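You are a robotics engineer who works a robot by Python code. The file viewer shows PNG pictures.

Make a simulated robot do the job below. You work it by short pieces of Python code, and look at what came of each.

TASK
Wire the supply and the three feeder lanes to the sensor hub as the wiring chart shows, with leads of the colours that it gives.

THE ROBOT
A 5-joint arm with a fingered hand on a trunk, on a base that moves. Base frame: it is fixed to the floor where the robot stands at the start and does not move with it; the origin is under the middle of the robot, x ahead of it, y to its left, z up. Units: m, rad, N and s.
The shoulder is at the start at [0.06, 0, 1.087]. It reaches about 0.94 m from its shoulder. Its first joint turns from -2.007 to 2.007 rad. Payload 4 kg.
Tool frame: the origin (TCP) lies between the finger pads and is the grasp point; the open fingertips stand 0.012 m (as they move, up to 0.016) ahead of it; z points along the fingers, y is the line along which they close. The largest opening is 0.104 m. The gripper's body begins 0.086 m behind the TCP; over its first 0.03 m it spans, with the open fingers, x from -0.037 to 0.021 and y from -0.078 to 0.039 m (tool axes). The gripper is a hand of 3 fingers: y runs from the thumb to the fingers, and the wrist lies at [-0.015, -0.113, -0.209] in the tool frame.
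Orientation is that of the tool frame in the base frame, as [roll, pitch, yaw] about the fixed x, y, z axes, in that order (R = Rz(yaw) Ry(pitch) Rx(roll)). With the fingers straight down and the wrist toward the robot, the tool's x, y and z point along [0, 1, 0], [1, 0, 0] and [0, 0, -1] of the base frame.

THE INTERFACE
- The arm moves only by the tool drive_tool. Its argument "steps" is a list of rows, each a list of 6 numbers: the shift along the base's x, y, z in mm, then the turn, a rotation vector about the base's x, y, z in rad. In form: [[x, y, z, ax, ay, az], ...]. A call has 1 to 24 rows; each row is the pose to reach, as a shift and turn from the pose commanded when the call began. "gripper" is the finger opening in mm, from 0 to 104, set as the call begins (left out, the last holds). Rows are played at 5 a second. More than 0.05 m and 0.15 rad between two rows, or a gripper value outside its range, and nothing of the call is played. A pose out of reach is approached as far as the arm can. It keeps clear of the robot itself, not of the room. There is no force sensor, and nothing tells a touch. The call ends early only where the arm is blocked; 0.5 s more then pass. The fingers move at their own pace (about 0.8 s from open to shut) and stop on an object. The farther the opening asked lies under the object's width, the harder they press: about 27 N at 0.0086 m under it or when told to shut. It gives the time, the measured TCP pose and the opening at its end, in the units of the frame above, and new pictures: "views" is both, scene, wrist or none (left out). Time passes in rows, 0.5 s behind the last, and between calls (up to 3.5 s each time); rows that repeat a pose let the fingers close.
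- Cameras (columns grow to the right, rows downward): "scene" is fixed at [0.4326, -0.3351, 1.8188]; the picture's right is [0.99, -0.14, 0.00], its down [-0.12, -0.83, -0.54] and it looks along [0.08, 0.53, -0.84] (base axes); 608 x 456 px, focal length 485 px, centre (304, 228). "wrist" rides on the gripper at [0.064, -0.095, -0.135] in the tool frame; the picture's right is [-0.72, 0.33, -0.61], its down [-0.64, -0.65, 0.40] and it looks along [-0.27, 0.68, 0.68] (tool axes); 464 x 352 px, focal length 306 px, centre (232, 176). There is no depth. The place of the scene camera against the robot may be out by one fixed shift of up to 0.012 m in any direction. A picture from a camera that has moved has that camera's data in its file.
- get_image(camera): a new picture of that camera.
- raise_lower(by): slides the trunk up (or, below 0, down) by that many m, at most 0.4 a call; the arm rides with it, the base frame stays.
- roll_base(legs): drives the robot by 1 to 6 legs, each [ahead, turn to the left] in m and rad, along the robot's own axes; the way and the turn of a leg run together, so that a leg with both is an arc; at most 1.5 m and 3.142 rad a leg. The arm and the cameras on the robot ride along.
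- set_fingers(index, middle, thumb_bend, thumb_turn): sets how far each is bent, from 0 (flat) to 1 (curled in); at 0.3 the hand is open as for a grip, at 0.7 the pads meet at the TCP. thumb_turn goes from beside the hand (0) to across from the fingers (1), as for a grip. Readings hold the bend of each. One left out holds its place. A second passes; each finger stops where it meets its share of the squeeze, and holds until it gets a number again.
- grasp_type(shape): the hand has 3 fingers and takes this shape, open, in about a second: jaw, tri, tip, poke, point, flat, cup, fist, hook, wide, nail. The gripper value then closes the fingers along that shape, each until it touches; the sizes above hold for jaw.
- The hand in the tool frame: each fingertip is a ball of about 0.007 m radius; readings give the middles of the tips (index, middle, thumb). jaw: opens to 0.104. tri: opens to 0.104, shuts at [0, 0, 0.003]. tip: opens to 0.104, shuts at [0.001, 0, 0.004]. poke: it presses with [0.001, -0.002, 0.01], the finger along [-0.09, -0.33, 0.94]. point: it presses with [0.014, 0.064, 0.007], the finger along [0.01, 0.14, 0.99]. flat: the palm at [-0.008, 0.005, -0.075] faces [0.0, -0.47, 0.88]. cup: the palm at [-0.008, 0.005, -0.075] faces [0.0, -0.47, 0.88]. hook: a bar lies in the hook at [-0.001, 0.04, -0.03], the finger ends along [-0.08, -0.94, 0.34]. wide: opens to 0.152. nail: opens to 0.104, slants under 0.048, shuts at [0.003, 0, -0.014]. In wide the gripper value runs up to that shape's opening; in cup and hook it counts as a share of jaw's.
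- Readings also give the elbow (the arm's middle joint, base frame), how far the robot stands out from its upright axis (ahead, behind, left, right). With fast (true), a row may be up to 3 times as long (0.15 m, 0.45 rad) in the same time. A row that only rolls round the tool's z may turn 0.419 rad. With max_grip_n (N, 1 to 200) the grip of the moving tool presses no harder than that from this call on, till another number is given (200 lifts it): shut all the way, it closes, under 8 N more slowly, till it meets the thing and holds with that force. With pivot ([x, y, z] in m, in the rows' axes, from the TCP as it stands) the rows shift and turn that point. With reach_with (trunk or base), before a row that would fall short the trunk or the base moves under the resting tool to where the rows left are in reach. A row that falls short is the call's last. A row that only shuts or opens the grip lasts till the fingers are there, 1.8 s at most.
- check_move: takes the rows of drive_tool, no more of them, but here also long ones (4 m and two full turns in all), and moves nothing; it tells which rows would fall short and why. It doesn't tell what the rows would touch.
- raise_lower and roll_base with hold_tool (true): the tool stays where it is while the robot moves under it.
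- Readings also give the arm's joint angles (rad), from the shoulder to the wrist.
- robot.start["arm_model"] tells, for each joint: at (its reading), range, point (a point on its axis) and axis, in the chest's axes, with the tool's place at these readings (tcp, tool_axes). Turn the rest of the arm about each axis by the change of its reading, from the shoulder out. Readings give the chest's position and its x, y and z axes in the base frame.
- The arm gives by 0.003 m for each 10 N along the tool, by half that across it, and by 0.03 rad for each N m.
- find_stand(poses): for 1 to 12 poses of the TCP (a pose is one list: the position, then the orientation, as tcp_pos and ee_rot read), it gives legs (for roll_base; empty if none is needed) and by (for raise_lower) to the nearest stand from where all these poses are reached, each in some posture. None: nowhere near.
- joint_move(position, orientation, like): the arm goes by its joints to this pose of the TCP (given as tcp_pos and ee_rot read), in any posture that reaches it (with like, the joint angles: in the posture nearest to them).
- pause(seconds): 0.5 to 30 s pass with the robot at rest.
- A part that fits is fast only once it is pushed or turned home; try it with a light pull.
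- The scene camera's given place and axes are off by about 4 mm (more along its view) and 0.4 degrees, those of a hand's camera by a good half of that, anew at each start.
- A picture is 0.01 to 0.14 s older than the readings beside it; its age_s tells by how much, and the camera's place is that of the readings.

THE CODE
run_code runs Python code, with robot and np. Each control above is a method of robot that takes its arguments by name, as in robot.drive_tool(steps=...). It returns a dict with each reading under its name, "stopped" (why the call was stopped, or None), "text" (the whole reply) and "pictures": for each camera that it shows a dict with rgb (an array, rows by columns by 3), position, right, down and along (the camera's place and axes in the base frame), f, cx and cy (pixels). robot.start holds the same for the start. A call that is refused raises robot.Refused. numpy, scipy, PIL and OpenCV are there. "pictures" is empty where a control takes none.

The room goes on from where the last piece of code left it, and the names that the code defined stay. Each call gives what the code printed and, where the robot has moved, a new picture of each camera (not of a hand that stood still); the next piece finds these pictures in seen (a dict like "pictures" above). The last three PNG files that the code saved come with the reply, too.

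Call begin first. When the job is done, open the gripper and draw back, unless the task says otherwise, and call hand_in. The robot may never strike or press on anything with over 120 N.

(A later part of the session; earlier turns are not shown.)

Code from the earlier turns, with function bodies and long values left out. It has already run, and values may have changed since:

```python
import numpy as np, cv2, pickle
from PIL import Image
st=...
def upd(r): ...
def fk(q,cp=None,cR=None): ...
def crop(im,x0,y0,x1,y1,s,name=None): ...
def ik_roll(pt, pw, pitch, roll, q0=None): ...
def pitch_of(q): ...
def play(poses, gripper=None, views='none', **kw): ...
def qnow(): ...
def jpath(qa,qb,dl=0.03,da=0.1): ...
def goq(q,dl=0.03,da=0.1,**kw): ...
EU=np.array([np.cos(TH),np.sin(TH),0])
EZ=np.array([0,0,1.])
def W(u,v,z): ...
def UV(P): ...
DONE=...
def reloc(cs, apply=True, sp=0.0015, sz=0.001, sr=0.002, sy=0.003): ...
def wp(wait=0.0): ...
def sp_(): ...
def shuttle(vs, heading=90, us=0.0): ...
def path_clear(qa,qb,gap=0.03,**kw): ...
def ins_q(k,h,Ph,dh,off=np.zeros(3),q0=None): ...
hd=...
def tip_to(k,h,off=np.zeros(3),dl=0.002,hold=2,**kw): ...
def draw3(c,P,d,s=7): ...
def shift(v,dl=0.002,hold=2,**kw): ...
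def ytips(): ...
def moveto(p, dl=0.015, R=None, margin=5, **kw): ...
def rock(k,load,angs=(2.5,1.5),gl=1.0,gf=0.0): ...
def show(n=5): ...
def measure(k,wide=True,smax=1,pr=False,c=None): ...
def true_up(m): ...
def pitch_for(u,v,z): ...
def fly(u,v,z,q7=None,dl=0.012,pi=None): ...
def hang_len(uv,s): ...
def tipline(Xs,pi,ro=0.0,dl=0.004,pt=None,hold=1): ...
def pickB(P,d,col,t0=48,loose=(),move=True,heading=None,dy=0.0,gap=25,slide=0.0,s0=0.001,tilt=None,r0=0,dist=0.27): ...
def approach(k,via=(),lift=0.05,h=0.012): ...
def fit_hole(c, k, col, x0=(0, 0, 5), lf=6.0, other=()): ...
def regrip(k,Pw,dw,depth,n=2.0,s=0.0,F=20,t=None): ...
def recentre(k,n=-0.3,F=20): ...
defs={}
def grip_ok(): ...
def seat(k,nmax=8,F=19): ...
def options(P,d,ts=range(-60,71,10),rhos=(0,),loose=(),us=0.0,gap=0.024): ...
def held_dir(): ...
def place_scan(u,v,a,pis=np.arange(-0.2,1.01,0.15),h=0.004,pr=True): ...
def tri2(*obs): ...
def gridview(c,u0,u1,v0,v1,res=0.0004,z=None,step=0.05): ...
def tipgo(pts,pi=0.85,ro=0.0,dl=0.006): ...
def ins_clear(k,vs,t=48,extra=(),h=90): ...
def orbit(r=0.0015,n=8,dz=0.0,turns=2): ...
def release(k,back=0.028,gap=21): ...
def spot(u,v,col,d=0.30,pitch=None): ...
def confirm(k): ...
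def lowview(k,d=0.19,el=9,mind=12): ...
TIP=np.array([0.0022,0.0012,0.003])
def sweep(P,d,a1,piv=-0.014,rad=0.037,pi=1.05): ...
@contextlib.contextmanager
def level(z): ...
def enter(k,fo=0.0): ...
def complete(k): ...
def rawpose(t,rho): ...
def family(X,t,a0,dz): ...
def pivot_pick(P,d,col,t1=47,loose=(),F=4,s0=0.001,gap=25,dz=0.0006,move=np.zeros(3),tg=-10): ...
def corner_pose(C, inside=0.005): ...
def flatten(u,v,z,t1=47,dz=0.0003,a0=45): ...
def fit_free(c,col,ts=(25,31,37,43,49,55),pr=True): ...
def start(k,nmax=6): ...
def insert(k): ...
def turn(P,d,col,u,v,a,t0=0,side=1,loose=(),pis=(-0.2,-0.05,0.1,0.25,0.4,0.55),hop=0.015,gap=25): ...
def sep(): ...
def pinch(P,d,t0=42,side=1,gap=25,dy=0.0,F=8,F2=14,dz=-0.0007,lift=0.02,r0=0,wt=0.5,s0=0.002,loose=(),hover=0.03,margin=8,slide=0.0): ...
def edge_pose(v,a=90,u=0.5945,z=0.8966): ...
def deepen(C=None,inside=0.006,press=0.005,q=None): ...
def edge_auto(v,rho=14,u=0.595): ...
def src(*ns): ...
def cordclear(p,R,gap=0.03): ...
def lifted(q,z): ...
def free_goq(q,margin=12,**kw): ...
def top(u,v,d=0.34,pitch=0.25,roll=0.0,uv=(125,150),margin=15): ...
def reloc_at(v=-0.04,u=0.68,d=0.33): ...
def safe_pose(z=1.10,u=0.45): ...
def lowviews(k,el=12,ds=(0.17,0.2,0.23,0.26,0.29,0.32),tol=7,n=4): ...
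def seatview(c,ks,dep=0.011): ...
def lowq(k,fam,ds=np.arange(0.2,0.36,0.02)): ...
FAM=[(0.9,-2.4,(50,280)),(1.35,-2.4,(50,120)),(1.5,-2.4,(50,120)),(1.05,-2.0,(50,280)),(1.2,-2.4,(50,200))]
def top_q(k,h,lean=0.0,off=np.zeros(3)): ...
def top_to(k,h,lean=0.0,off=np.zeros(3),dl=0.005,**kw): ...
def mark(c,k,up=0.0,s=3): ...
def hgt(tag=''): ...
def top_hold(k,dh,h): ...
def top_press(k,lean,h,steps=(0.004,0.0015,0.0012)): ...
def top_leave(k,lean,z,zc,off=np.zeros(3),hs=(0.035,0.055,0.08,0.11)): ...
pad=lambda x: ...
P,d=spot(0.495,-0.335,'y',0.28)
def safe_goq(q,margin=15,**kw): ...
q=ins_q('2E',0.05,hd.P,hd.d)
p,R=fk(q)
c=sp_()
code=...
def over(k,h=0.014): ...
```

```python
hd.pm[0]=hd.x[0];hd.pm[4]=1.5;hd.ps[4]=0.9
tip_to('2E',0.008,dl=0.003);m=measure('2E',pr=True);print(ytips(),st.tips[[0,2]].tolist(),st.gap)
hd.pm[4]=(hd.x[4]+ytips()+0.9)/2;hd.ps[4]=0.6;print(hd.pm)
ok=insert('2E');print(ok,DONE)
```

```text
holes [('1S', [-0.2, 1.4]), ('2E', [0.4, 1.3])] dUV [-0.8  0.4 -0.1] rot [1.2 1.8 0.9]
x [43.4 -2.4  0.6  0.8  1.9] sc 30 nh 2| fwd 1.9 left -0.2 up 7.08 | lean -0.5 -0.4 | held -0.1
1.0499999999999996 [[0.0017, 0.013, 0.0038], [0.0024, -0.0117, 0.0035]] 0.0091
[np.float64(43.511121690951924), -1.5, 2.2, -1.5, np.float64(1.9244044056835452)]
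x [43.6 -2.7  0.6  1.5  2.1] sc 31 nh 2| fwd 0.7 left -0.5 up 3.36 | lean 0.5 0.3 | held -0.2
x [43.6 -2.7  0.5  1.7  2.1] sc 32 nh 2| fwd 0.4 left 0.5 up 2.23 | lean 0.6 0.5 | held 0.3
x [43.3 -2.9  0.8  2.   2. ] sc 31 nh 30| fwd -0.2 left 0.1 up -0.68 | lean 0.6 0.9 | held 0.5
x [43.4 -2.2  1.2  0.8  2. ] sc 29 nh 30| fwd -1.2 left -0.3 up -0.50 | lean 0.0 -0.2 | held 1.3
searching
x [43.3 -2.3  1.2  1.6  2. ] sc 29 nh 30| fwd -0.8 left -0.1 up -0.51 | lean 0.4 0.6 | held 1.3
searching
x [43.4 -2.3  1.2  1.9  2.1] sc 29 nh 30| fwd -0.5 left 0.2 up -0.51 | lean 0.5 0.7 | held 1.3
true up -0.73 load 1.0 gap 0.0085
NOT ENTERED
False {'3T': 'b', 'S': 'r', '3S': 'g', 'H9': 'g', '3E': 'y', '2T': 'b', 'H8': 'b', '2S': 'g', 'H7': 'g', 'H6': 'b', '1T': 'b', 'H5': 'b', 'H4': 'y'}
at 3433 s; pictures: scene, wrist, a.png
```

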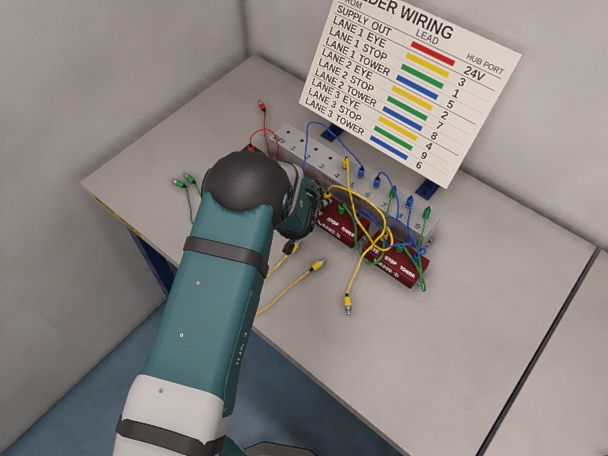

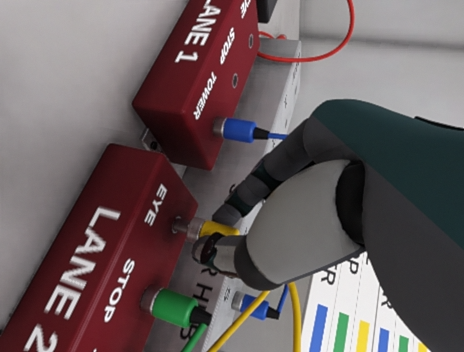

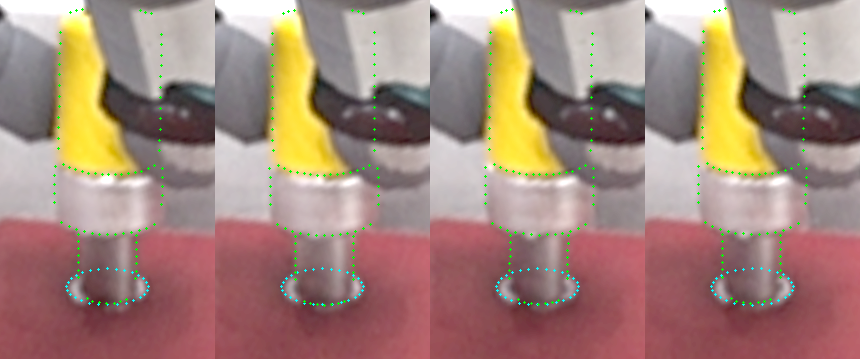

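```python
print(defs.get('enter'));src('true_up','grip_ok','tilt_fix')
shift(0.004*EZ,dl=0.002);hd.pm[4]=1.2;hd.ps[4]=0.5;m=measure('2E',pr=True);print(ytips())
m=enter('2E');show(4)
```

```text
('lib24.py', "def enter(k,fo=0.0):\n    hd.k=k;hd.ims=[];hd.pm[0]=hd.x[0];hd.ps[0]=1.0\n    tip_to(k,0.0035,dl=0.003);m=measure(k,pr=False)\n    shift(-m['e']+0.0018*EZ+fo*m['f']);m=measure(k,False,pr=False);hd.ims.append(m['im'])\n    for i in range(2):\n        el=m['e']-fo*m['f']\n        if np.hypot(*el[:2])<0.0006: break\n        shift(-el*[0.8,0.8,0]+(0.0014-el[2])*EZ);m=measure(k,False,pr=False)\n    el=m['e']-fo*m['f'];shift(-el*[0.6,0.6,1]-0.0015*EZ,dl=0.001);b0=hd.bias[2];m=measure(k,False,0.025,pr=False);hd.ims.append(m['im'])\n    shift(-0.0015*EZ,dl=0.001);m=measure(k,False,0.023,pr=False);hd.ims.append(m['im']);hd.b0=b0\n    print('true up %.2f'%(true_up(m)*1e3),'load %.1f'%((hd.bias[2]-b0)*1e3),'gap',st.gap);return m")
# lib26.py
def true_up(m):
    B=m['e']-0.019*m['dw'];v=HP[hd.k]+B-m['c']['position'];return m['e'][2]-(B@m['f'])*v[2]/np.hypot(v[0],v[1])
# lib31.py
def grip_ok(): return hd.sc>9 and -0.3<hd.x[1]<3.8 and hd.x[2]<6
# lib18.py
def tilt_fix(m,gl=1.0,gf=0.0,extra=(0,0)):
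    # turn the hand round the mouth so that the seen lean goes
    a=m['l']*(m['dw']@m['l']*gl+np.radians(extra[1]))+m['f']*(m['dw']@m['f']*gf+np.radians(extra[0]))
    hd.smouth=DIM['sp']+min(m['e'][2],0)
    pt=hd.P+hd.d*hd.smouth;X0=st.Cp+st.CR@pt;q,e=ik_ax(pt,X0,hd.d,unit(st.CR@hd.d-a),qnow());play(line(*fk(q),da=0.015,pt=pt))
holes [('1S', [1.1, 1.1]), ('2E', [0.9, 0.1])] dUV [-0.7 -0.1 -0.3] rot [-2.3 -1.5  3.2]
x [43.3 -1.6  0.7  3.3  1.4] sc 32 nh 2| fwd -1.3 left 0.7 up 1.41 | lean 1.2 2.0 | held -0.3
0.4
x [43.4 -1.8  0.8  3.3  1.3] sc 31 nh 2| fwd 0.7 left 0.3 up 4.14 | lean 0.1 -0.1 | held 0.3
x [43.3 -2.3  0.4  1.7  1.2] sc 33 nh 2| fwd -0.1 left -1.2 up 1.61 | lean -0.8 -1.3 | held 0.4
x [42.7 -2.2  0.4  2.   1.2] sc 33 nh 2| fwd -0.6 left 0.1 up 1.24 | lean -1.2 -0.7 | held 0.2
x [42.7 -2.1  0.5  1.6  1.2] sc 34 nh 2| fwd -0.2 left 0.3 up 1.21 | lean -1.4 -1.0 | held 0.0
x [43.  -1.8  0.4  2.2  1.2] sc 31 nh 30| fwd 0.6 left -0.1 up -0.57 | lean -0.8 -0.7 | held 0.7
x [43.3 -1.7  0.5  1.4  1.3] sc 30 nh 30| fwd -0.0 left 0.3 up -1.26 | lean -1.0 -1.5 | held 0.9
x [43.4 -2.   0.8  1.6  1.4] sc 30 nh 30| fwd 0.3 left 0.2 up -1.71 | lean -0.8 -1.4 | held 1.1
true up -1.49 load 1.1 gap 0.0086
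at 3440 s; pictures: scene, wrist, a.png
```

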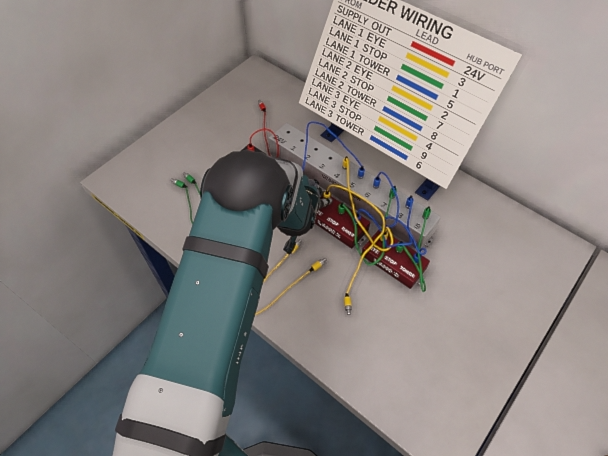

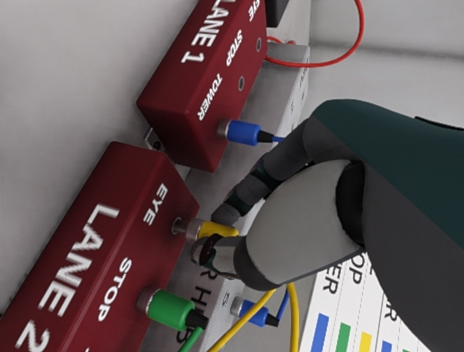

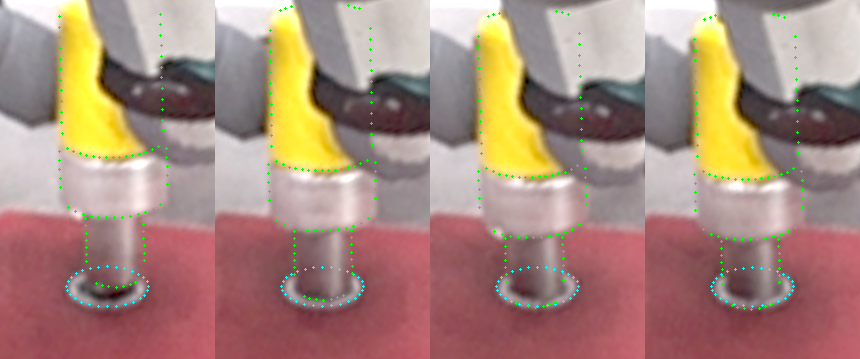

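```python
code='''
def go_on(k):
    if not start(k): print('SHALLOW');show(6);return False
    if true_up(hd.m)>-0.0042 and hd.x[1]>-3: rock(k,0.002,(1.5,))
    return complete(k)
'''
open('lib71.py','w').write(code);exec(code)
ok=go_on('2E');print(ok,DONE)
```

```text
x [43.5 -1.3  1.8  2.8  1.4] sc 29 nh 30| fwd -0.8 left 0.7 up -2.30 | lean -0.3 1.2 | held 0.4
   true up -2.55 load 0.4 [ 0.0117 -0.0108]
x [43.7 -1.5  2.   2.2  1.5] sc 28 nh 30| fwd -0.7 left 0.3 up -2.54 | lean -0.5 0.5 | held 1.3
   true up -2.74 load 1.3 [ 0.0117 -0.0108]
x [43.6 -1.4  2.2  1.   1.4] sc 28 nh 30| fwd -1.2 left -0.1 up -3.33 | lean -1.1 -1.1 | held 1.0
   true up -3.62 load 1.0 [ 0.0117 -0.0108]
x [43.6 -1.4  2.3  1.7  1.4] sc 28 nh 30| fwd -1.0 left 0.3 up -4.79 | lean -0.7 0.6 | held 1.5
   true up -5.07 load 1.4 nh 30
in hole: top leans fwd 4.1 left 0.1 depth 5.9 off -0.1 sc 33
x [43.9  2.7  1.2 -0.4 -0.8] sc 28 nh 30| fwd -2.7 left 0.0 up -4.56 | lean -4.1 -0.9 | held 0.2
x [44.   2.7  1.2 -0.6 -0.7] sc 28 nh 30| fwd -2.4 left 0.0 up -4.78 | lean -0.2 -0.7 | held -0.0
x [43.9  2.6  2.  -2.5 -0.8] sc 22 nh 30| fwd -2.7 left -0.2 up -5.97 | lean -0.9 -1.4 | held 3.3
   true up -6.77 load 3.0 nh 30
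x [44.   2.8  2.  -2.  -0.8] sc 22 nh 30| fwd -2.4 left 0.0 up -6.98 | lean -0.5 0.2 | held 4.2
   true up -7.75 load 4.0 nh 30
x [44.2  3.   2.1 -1.2 -0.7] sc 21 nh 30| fwd -2.5 left -0.2 up -8.40 | lean -0.0 0.5 | held 3.8
   true up -9.23 load 3.5 nh 30
x [44.   3.1  2.6 -2.3 -0.8] sc 21 nh 30| fwd -2.7 left -0.1 up -9.70 | lean -0.9 -0.6 | held 3.4
   true up -10.50 load 3.2 nh 30
seat True
x [44.   3.1  2.8 -1.9 -0.9] sc 22 nh 30| fwd -2.6 left -0.1 up -10.62 | lean -0.5 -0.4 | held 4.6
x [44.   3.3  1.3 -2.2 -1. ] sc 23 nh 30| fwd -3.6 left -0.3 up -10.43 | lean -0.9 -0.7 | held -1.0
home -11.42, under pull -11.60 (pull 1.3 mm)
x [43.9  3.1  2.2 -1.8 -0.8] sc 21 nh 30| fwd -2.6 left -0.1 up -10.58 | lean -0.6 -0.2 | held 3.2
finish True
True {'3T': 'b', 'S': 'r', '3S': 'g', 'H9': 'g', '3E': 'y', '2T': 'b', 'H8': 'b', '2S': 'g', 'H7': 'g', 'H6': 'b', '1T': 'b', 'H5': 'b', 'H4': 'y', '2E': 'y'}
at 3486 s; pictures: scene, wrist, a.png
```

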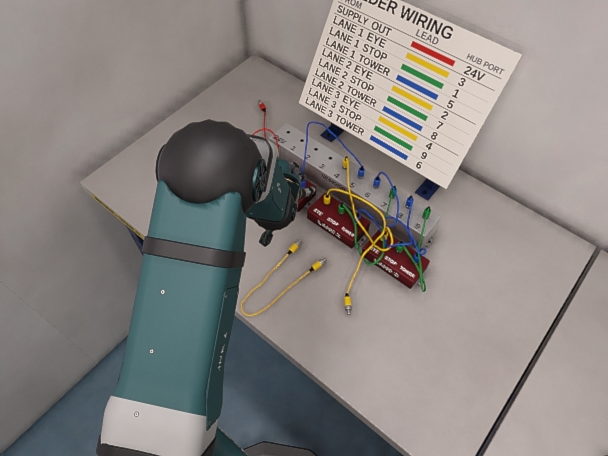

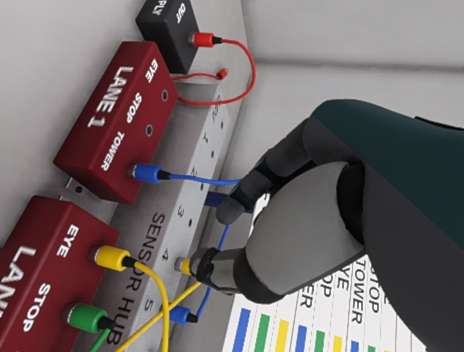

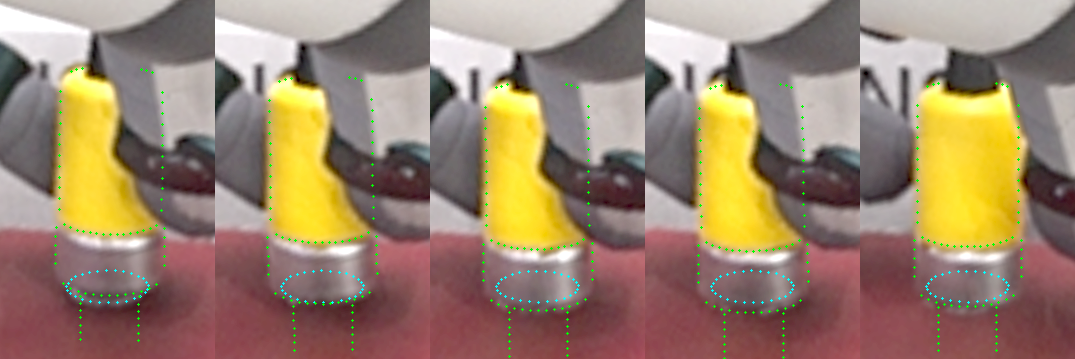

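```python
print(UV(st.Cp));moveto(st.Cp-0.07*EU+0.03*EZ,dl=0.012);print(cordclear(st.Cp,st.CR))
safe_pose();shuttle(-0.28,90);c=reloc_at(0.0)
P,d=spot(0.47,0.15,'g',0.28);Image.fromarray(gridview(hd.ct,0.33,0.62,-0.05,0.30,res=0.0004)).save('a.png');GF=hd.F
```

```text
[ 0.5844 -0.1373  1.0049]
(5.3, 'Z1')
shoulder [ 0.0021 -0.2791  1.2853] heading 90.2
reloc holes [['H0', 'H1', 'H3', '1E', '1S']] shift UV [ 0.4855 -0.0363  1.4666] rot [ 1.6377 -0.3167  0.3954] cost 2.0
0 g U 0.4920 V 0.1646 ang 85.2 err 0.10
1 g U 0.4650 V 0.1731 ang 99.3 err 0.11
at 3499 s; pictures: scene, wrist, a.png
```

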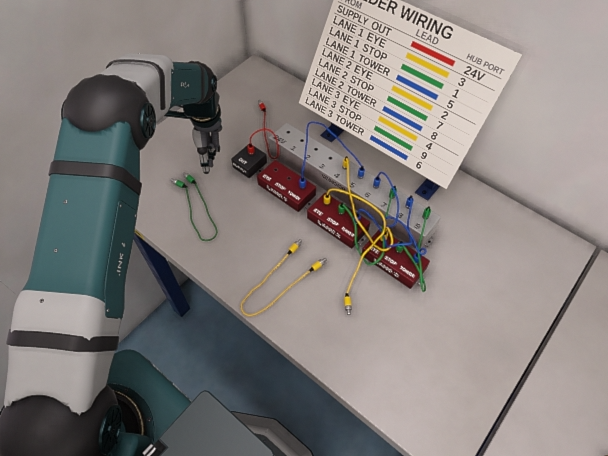

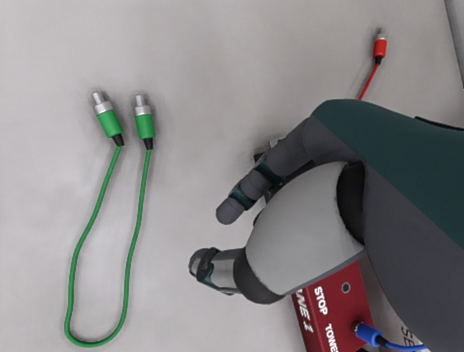

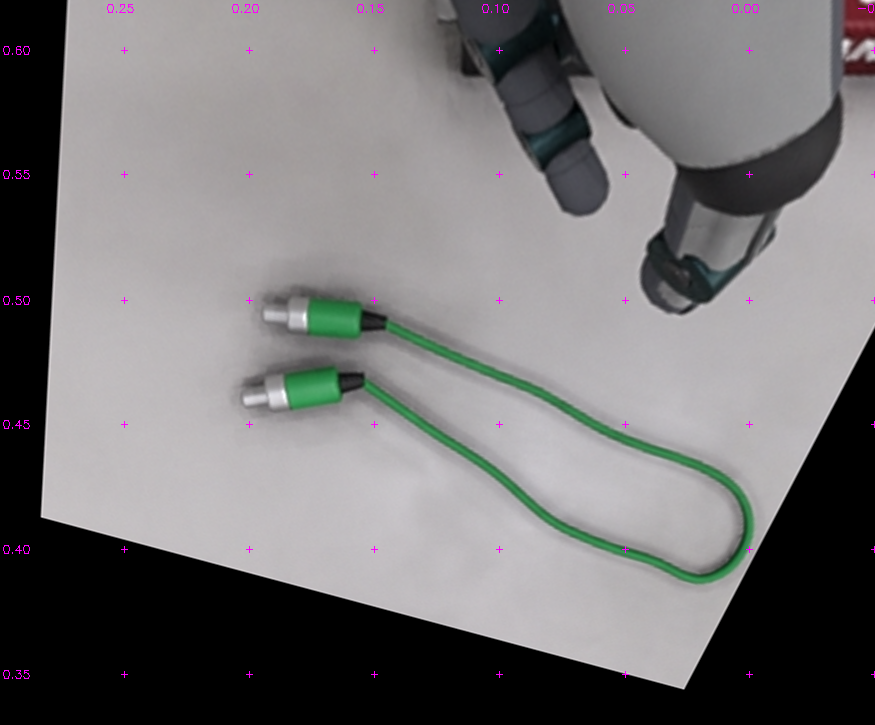

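```python
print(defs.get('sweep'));src('sweep')
upd(robot.grasp_type(shape='poke'));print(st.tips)
q,e=ik_roll(TIP,W(0.470,0.137,0.93),0.85,0.0,qnow());safe_goq(q)
tipgo([(0.470,0.137,0.885)],pi=0.85);c1=wp()
tipgo([(0.470,0.137,0.8695)],pi=0.85,dl=0.004);c2=wp();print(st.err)
Image.fromarray(np.hstack([crop(c1['rgb'],120,140,320,330,3),crop(c2['rgb'],120,140,320,330,3)])).save('a.png')
```

```text
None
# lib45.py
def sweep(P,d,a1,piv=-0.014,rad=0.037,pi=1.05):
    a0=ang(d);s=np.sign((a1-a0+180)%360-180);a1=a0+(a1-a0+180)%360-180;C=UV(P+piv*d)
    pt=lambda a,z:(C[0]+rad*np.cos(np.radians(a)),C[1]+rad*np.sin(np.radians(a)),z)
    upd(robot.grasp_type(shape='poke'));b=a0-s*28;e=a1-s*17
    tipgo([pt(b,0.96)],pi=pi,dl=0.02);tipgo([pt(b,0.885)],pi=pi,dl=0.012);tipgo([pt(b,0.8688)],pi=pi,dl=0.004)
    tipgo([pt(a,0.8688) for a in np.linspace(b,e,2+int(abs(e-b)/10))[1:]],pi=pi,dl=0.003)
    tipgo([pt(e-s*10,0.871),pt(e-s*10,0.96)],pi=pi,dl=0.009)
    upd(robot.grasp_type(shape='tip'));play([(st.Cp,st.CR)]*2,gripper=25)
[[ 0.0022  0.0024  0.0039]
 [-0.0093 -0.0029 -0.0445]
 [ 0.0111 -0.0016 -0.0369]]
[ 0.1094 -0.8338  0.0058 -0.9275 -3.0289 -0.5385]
at 3506 s; pictures: scene, wrist, a.png
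```

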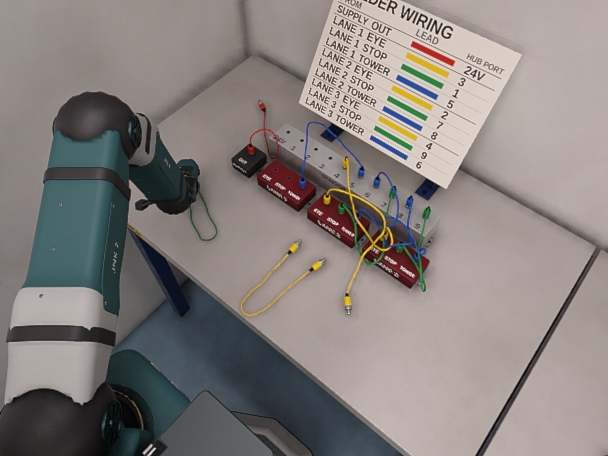

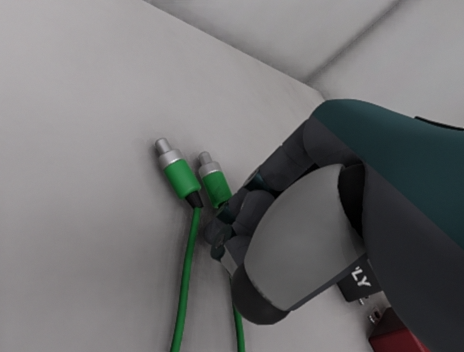

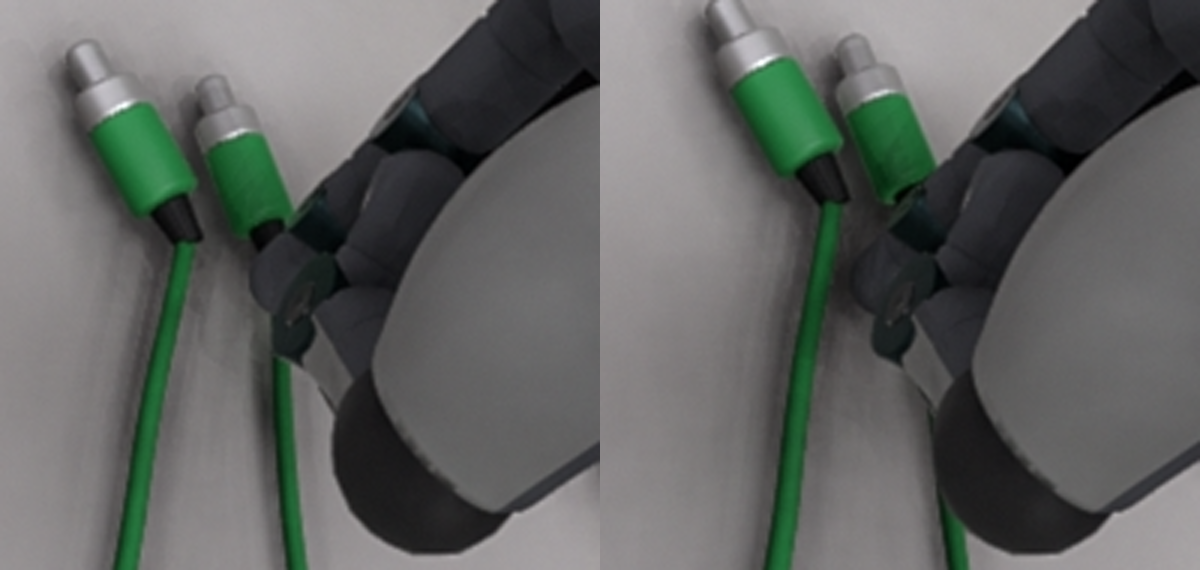

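```python
tipgo([(0.467,0.147,0.8692),(0.435,0.152,0.8692)],pi=0.85,dl=0.004);c2=wp()
tipgo([(0.440,0.150,0.872),(0.440,0.150,0.95)],pi=0.85,dl=0.01)
upd(robot.grasp_type(shape='tip'));play([(st.Cp,st.CR)]*2,gripper=25)
P,d=spot(0.49,0.16,'g',0.28);Image.fromarray(gridview(hd.ct,0.33,0.62,-0.05,0.30,res=0.0004)).save('a.png');GF=hd.F
```

```text
0 g U 0.4914 V 0.1641 ang 85.7 err 0.11
1 g U 0.4419 V 0.1793 ang 48.9 err 0.13
at 3517 s; pictures: scene, wrist, a.png
```

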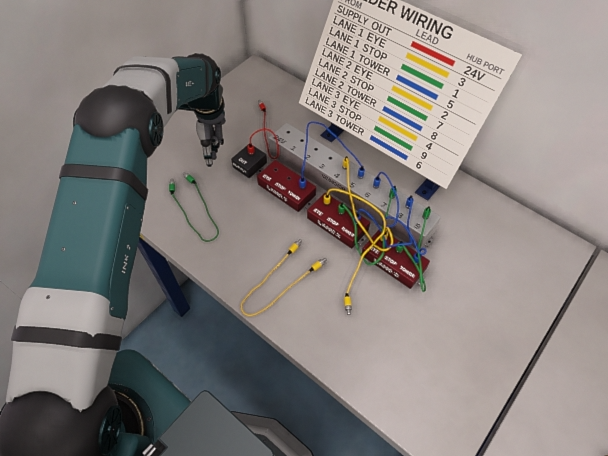

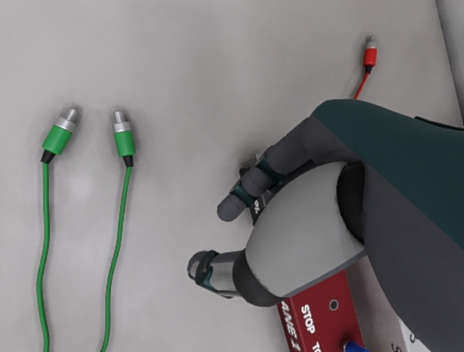

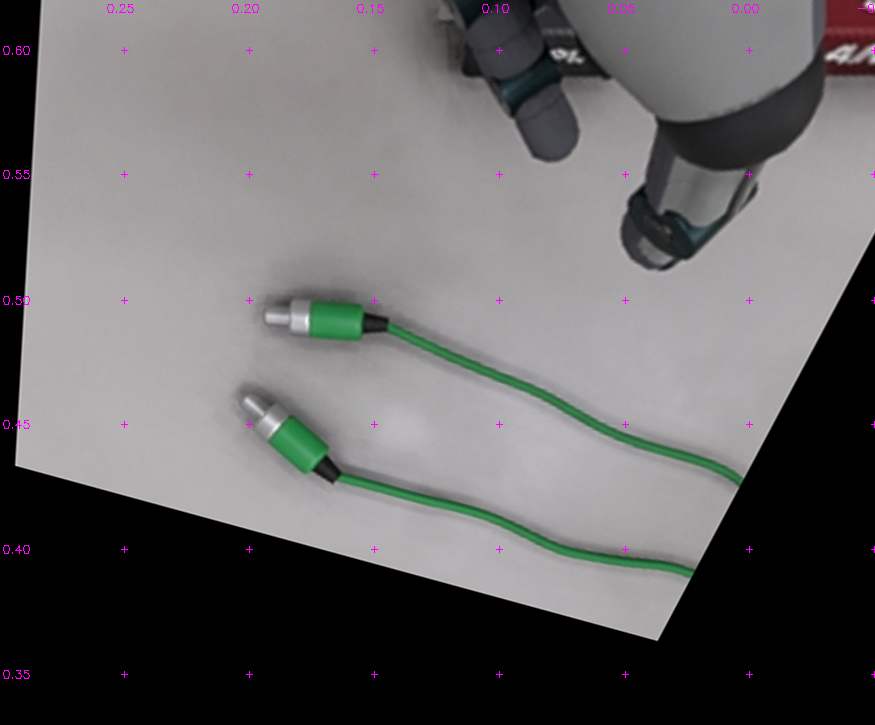

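```python
hd.rv=0.0;B=(GF[1][1],GF[1][2])
pickB(P,d,'g',t0=48,s0=0.0005,loose=(B,))
for vs in (-0.3,-0.24,-0.15,-0.05): ins_clear('1S',vs)
```

```text
r 40 stand -0.303
shoulder [ 0.0018 -0.3047  1.2867] heading 90.3
reloc holes [['H0', 'H1', 'H3', '1E', '1S']] shift UV [ 1.2205 -0.298  -1.1066] rot [-0.8615 -0.2846  2.0625] cost 1.7
relook U 0.4923 V 0.1645 ang 86.7 tilt -6.0 err 0.12
two views [ 0.2  0.1 -1.3] ang 87.1 tilt -4.0 err 0.13
t,rho [45.7  0.5] q [ 0.87  1.33  1.5  -0.68  1.03] e 0.0000 [(-0.3, 'tips', 'table'), (9.2, 'fing', 'table'), (11.3, 'thumb', 'table')]
sep [37.8 39.1 40.9 23.1] held up 0.7 1.4
lifted sep 23.9
in hand [46.5 -1.9  0.8 -1.1 -0.4] sc 17 prior t 45.7 y -0.6
1S vs -0.30 r 24 [ 1.15  1.16  1.53 -0.49 -0.98] [(9.5, 'tips', 'L1'), (11.9, 'tips', 'plug1T'), (15.2, 'thumb', 'plug1T')]
1S vs -0.24 r 19 [ 1.23  1.13  1.62 -0.54 -0.98] [(9.5, 'tips', 'L1'), (13.0, 'tips', 'plug1T'), (16.4, 'tips', 'plug1T')]
1S vs -0.15 r 12 [ 1.36  1.11  1.7  -0.6  -0.98] [(9.5, 'tips', 'L1'), (14.9, 'tips', 'plug1T'), (16.9, 'fing', 'L1')]
1S vs -0.05 r 3 [ 1.52  1.09  1.74 -0.63 -0.98] [(9.5, 'tips', 'L1'), (16.9, 'fing', 'L1'), (17.5, 'tips', 'plug1T')]
at 3541 s; pictures: scene, wrist, a.png
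```

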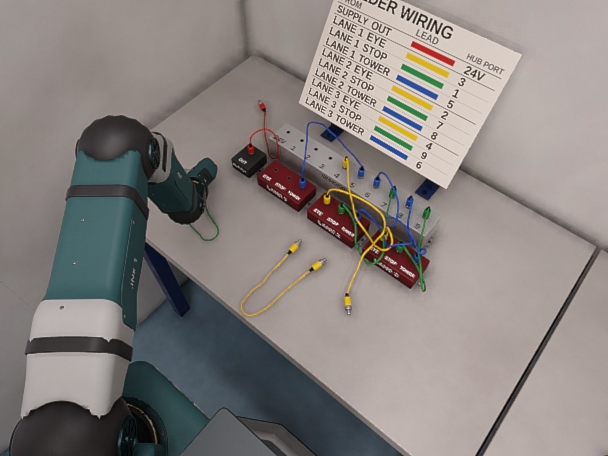

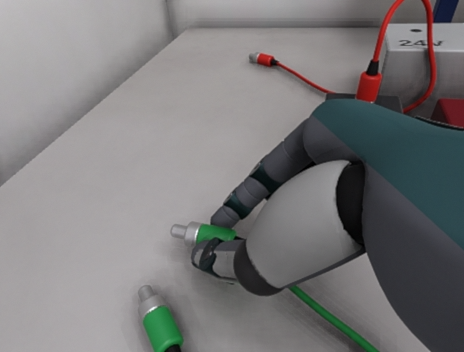

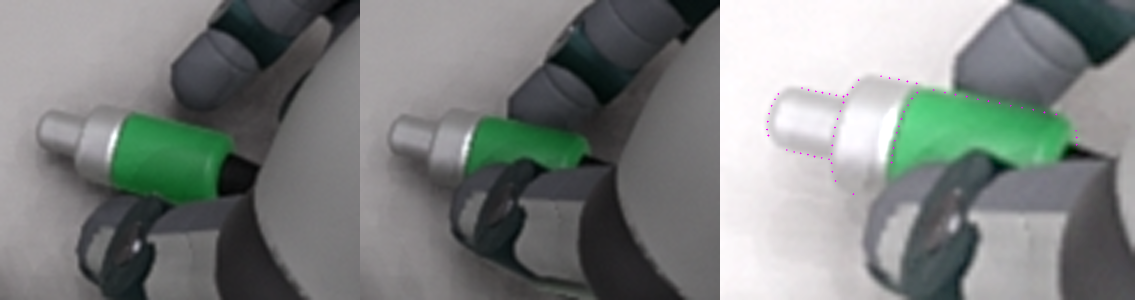

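```python
q=ins_q('1S',0.05,hd.P,hd.d);print(np.round(q,2),pitch_of(q))
fly(0.49,0.15,0.95,pi=1.0);fly(0.52,0.02,0.98,q7=0.2,pi=1.0);fly(0.57,-0.04,0.975,q7=q[4],pi=pitch_of(q));c=sp_()
fly(0.62,-0.04,0.965,q7=q[4],pi=pitch_of(q));m=over('1S')
```

```text
[ 1.14  1.01  1.64 -0.48 -0.99] 0.9668503097468611
holes [('1E', [0.1, -1.5]), ('1S', [0.3, -2.3])] dUV [-0.3 -1.3  0.5] rot [-0.7 -0.3  0.5]
x [46.5 -2.4  0.4  0.9 -0.4] sc 20 nh 2| fwd 0.4 left -0.6 up 14.19 | lean 1.1 1.7 | held 0.5
sep 24.8 -1.9
at 3552 s; pictures: scene, wrist, a.png
```

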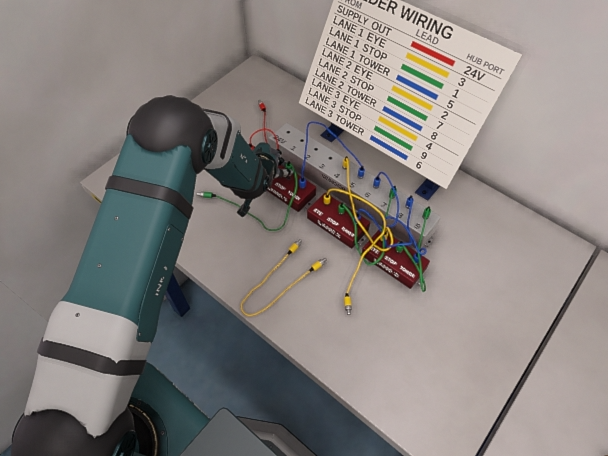

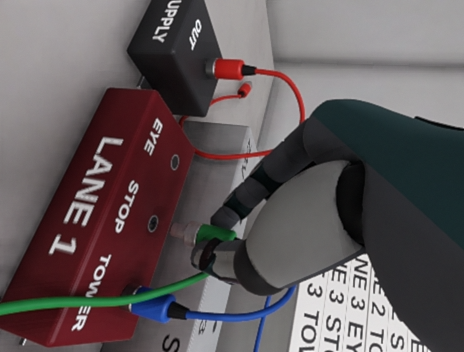

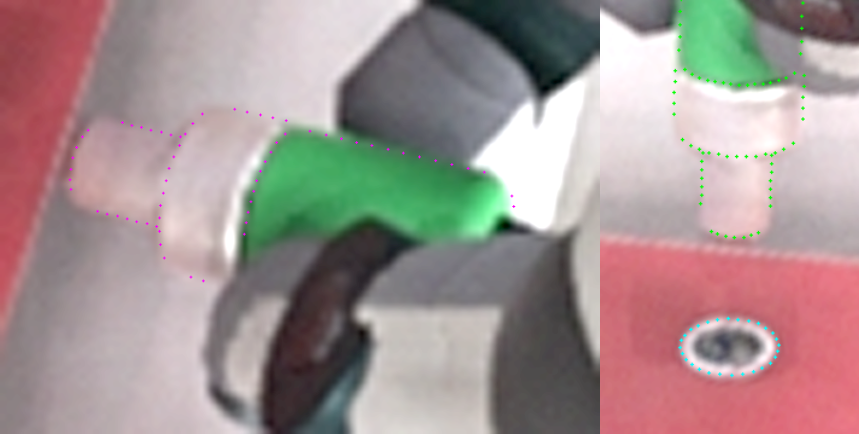

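```python
ok=insert('1S');print(ok,DONE)
```

```text
x [45.8 -2.1  0.4 -0.3 -0.6] sc 24 nh 2| fwd -1.5 left 0.2 up 2.90 | lean -1.3 -0.5 | held 0.0
x [46.  -2.2  0.3  1.1 -0.5] sc 26 nh 2| fwd 0.6 left 0.4 up 1.10 | lean -0.3 0.5 | held -0.6
x [46.1 -2.1  0.3  0.7 -0.5] sc 26 nh 2| fwd 0.3 left 0.2 up 1.35 | lean -0.5 0.2 | held -0.7
x [46.2 -2.1  0.4  0.5 -0.6] sc 21 nh 30| fwd 0.4 left 0.2 up -0.20 | lean -0.4 -0.1 | held 0.3
searching
x [46.2 -2.1  0.3  1.8 -0.5] sc 21 nh 30| fwd 0.5 left 0.6 up -0.19 | lean 0.2 1.0 | held 0.3
searching
x [46.2 -2.1  0.4  1.2 -0.6] sc 21 nh 30| fwd 0.4 left 0.1 up -0.62 | lean -0.2 0.4 | held -0.1
x [46.  -2.2  0.3  1.3 -0.5] sc 22 nh 30| fwd 0.4 left 0.3 up -0.64 | lean -0.2 0.7 | held 0.9
true up -0.44 load 1.5 gap 0.0086
NOT ENTERED
False {'3T': 'b', 'S': 'r', '3S': 'g', 'H9': 'g', '3E': 'y', '2T': 'b', 'H8': 'b', '2S': 'g', 'H7': 'g', 'H6': 'b', '1T': 'b', 'H5': 'b', 'H4': 'y', '2E': 'y'}
at 3561 s; pictures: scene, wrist, a.png
```

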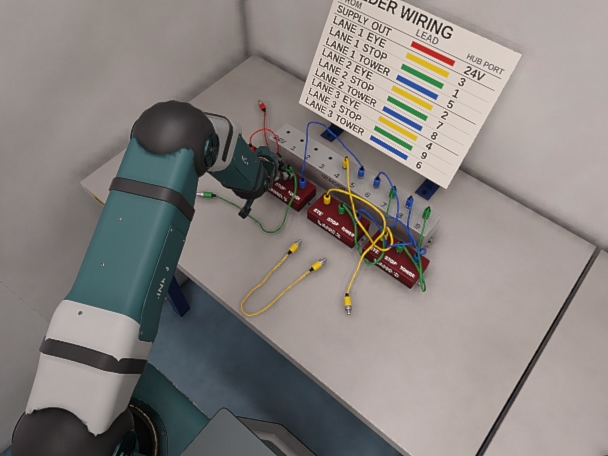

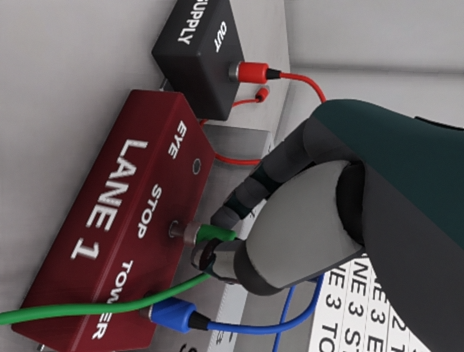

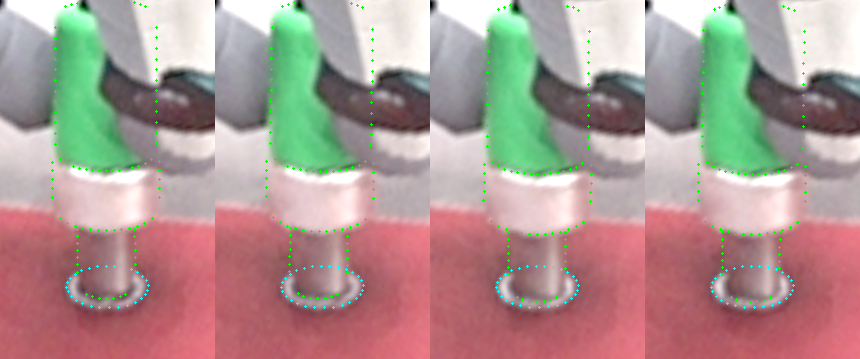

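```python
shift(0.004*EZ,dl=0.002);m=measure('1S',pr=True)
m=enter('1S',fo=-0.0007);show(4)
if true_up(m)<-0.0009 and hd.sc>9: ok=go_on('1S');print(ok,DONE)
```

```text
holes [('1E', [0.4, -0.7]), ('1S', [0.9, -1.1])] dUV [-0.3 -0.8 -0. ] rot [ 0.7  0.9 -0.3]
x [45.8 -2.2  0.3  0.7 -0.5] sc 24 nh 2| fwd 0.4 left 0.1 up 2.44 | lean -0.7 0.3 | held -0.0
x [44.8 -2.1  0.5 -0.6 -0.6] sc 23 nh 2| fwd -1.1 left 0.2 up 3.99 | lean -1.5 -0.5 | held 0.3
x [45.7 -2.3  0.4  0.3 -0.5] sc 25 nh 2| fwd 0.3 left -0.5 up 1.29 | lean -0.3 -0.2 | held -0.1
x [45.7 -2.3  0.3  0.2 -0.5] sc 25 nh 1| fwd -0.1 left 0.4 up 1.16 | lean -0.3 -0.4 | held -0.2
x [45.1 -2.1  0.4 -0.3 -0.5] sc 24 nh 2| fwd -1.6 left -0.1 up 2.17 | lean -1.1 -0.4 | held 0.4
x [45.9 -2.2  0.6  0.2 -0.5] sc 23 nh 30| fwd 0.0 left 0.2 up -1.34 | lean -0.2 -0.5 | held 0.1
true up -1.32 load -0.3 gap 0.0085
x [45.9 -2.3  0.8 -0.3 -0.4] sc 20 nh 30| fwd -0.1 left 0.2 up -1.85 | lean -0.4 -0.9 | held 0.6
   true up -1.83 load 0.2 [ 0.0101 -0.0147]
x [46.1 -1.1  1.3 -2.7 -0.2] sc 20 nh 30| fwd -1.5 left 0.4 up -2.38 | lean -1.6 -3.1 | held 0.9
   true up -2.75 load 0.5 [ 0.0101 -0.0124]
x [45.4 -2.7  2.  -4.  -0.4] sc 16 nh 30| fwd -1.7 left -0.4 up -2.42 | lean -2.8 -3.6 | held 1.4
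   true up -2.70 load 1.0 [ 0.0087 -0.0109]
x [46.  -3.3  2.5 -4.9 -0.3] sc 15 nh 30| fwd -0.8 left -0.6 up -3.33 | lean -2.8 -1.0 | held 1.0
   true up -3.28 load 0.6 [ 0.0087 -0.0109]
x [45.6 -3.   2.4 -4.6 -0.4] sc 16 nh 30| fwd -1.8 left -0.2 up -3.59 | lean -2.9 -0.6 | held 2.1
   true up -3.91 load 1.7 [ 0.0087 -0.0101]
x [46.  -3.8  3.1 -8.5 -0.5] sc 14 nh 30| fwd -1.7 left -2.2 up -3.72 | lean -4.7 -3.4 | held 2.5
   true up -3.77 load 2.1 nh 30
in hole: top leans fwd 6.1 left -3.3 depth 5.1 off 0.0 sc 28
x [46.   0.9 -0.3 -2.5  0.6] sc 25 nh 30| fwd -0.5 left 0.3 up -5.44 | lean -7.5 1.6 | held -0.6
x [46.4  0.7 -0.3 -2.5  0.6] sc 23 nh 30| fwd -1.0 left 0.4 up -4.64 | lean -1.1 -2.1 | held 0.2
x [46.3  0.3  0.9 -5.4  0.6] sc 18 nh 30| fwd -0.7 left -0.6 up -6.05 | lean -2.6 -2.3 | held 1.8
   true up -6.00 load 2.4 nh 30
x [46.2  0.2  1.6 -5.6  0.7] sc 20 nh 30| fwd -1.0 left -0.1 up -6.62 | lean -2.6 -0.3 | held 3.1
   true up -6.66 load 3.7 nh 30
x [46.2  0.1  1.6 -6.4  0.6] sc 18 nh 30| fwd -1.4 left -0.2 up -7.52 | lean -3.2 -0.8 | held 3.4
   true up -7.64 load 4.0 nh 30
x [46.3  0.1  1.9 -6.2  0.6] sc 17 nh 30| fwd -1.4 left -0.3 up -8.38 | lean -2.9 0.3 | held 3.3
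   true up -8.54 load 3.9 nh 30
x [46.1  0.   1.8 -5.7  0.6] sc 17 nh 30| fwd -1.3 left 0.2 up -9.55 | lean -2.7 0.5 | held 3.3
   true up -9.69 load 3.9 nh 30
x [46.1  0.1  2.1 -5.3  0.5] sc 17 nh 30| fwd -0.8 left 0.1 up -10.48 | lean -2.6 0.4 | held 3.2
   true up -10.46 load 3.8 nh 30
seat True
x [46.1  0.2  2.3 -5.9  0.5] sc 16 nh 30| fwd -1.2 left 0.0 up -10.77 | lean -2.6 -0.3 | held 4.4
x [46.2  0.5  0.6 -5.2  0.5] sc 17 nh 30| fwd -2.2 left 0.0 up -10.69 | lean -2.6 0.2 | held -1.8
home -10.87, under pull -11.21 (pull 1.2 mm)
x [46.2  0.3  1.5 -4.6  0.5] sc 17 nh 30| fwd -1.1 left -0.0 up -10.69 | lean -2.1 0.8 | held 2.5
finish True
True {'3T': 'b', 'S': 'r', '3S': 'g', 'H9': 'g', '3E': 'y', '2T': 'b', 'H8': 'b', '2S': 'g', 'H7': 'g', 'H6': 'b', '1T': 'b', 'H5': 'b', 'H4': 'y', '2E': 'y', '1S': 'g'}
at 3624 s; pictures: scene, wrist, a.png
```

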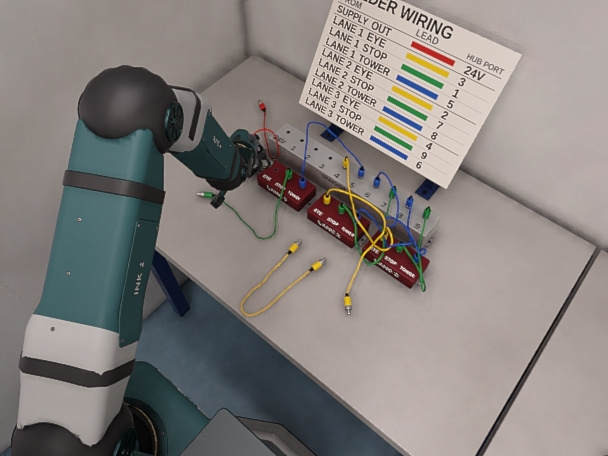

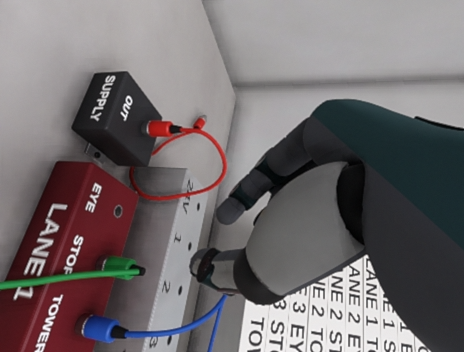

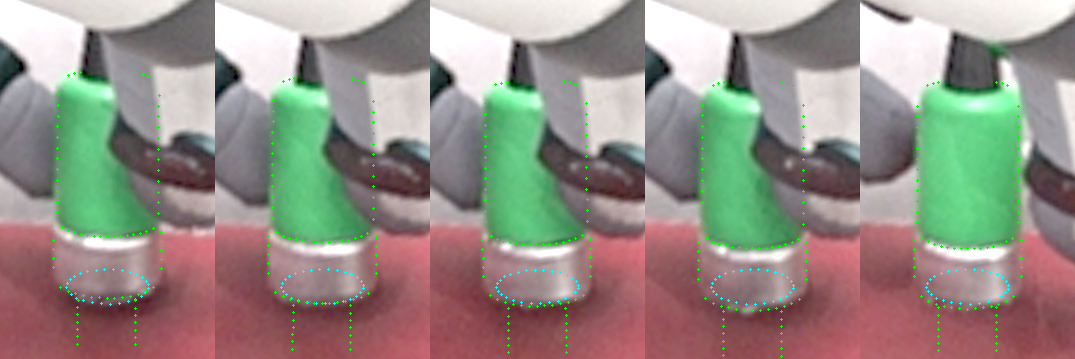

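```python
print(UV(st.Cp));moveto(st.Cp-0.07*EU+0.02*EZ,dl=0.012)
cA=reloc_at(-0.06)
q=lowq('1S',FAM[0],ds=np.arange(0.28,0.4,0.02));free_goq(q);cB=wp(0.5);cS=sp_()
Image.fromarray(np.hstack([cv2.resize(x,None,fx=2,fy=2,interpolation=cv2.INTER_CUBIC) for x in (cA['rgb'],cB['rgb'])])).save('a.png')
src('cmask','tri2')
```

```text
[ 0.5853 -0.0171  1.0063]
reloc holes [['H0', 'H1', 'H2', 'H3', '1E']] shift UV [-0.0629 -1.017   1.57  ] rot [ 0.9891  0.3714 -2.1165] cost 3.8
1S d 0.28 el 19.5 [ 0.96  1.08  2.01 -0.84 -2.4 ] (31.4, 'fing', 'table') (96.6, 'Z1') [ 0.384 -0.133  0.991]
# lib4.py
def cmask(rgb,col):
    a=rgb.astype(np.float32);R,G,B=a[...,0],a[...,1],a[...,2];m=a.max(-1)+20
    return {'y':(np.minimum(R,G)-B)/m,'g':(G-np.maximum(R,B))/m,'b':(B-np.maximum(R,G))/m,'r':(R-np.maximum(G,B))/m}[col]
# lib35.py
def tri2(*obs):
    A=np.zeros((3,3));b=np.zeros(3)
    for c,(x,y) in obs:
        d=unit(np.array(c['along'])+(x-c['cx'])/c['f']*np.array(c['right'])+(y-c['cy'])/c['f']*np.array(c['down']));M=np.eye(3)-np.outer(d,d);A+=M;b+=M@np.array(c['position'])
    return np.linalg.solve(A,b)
at 3639 s; pictures: scene, wrist, a.png
```

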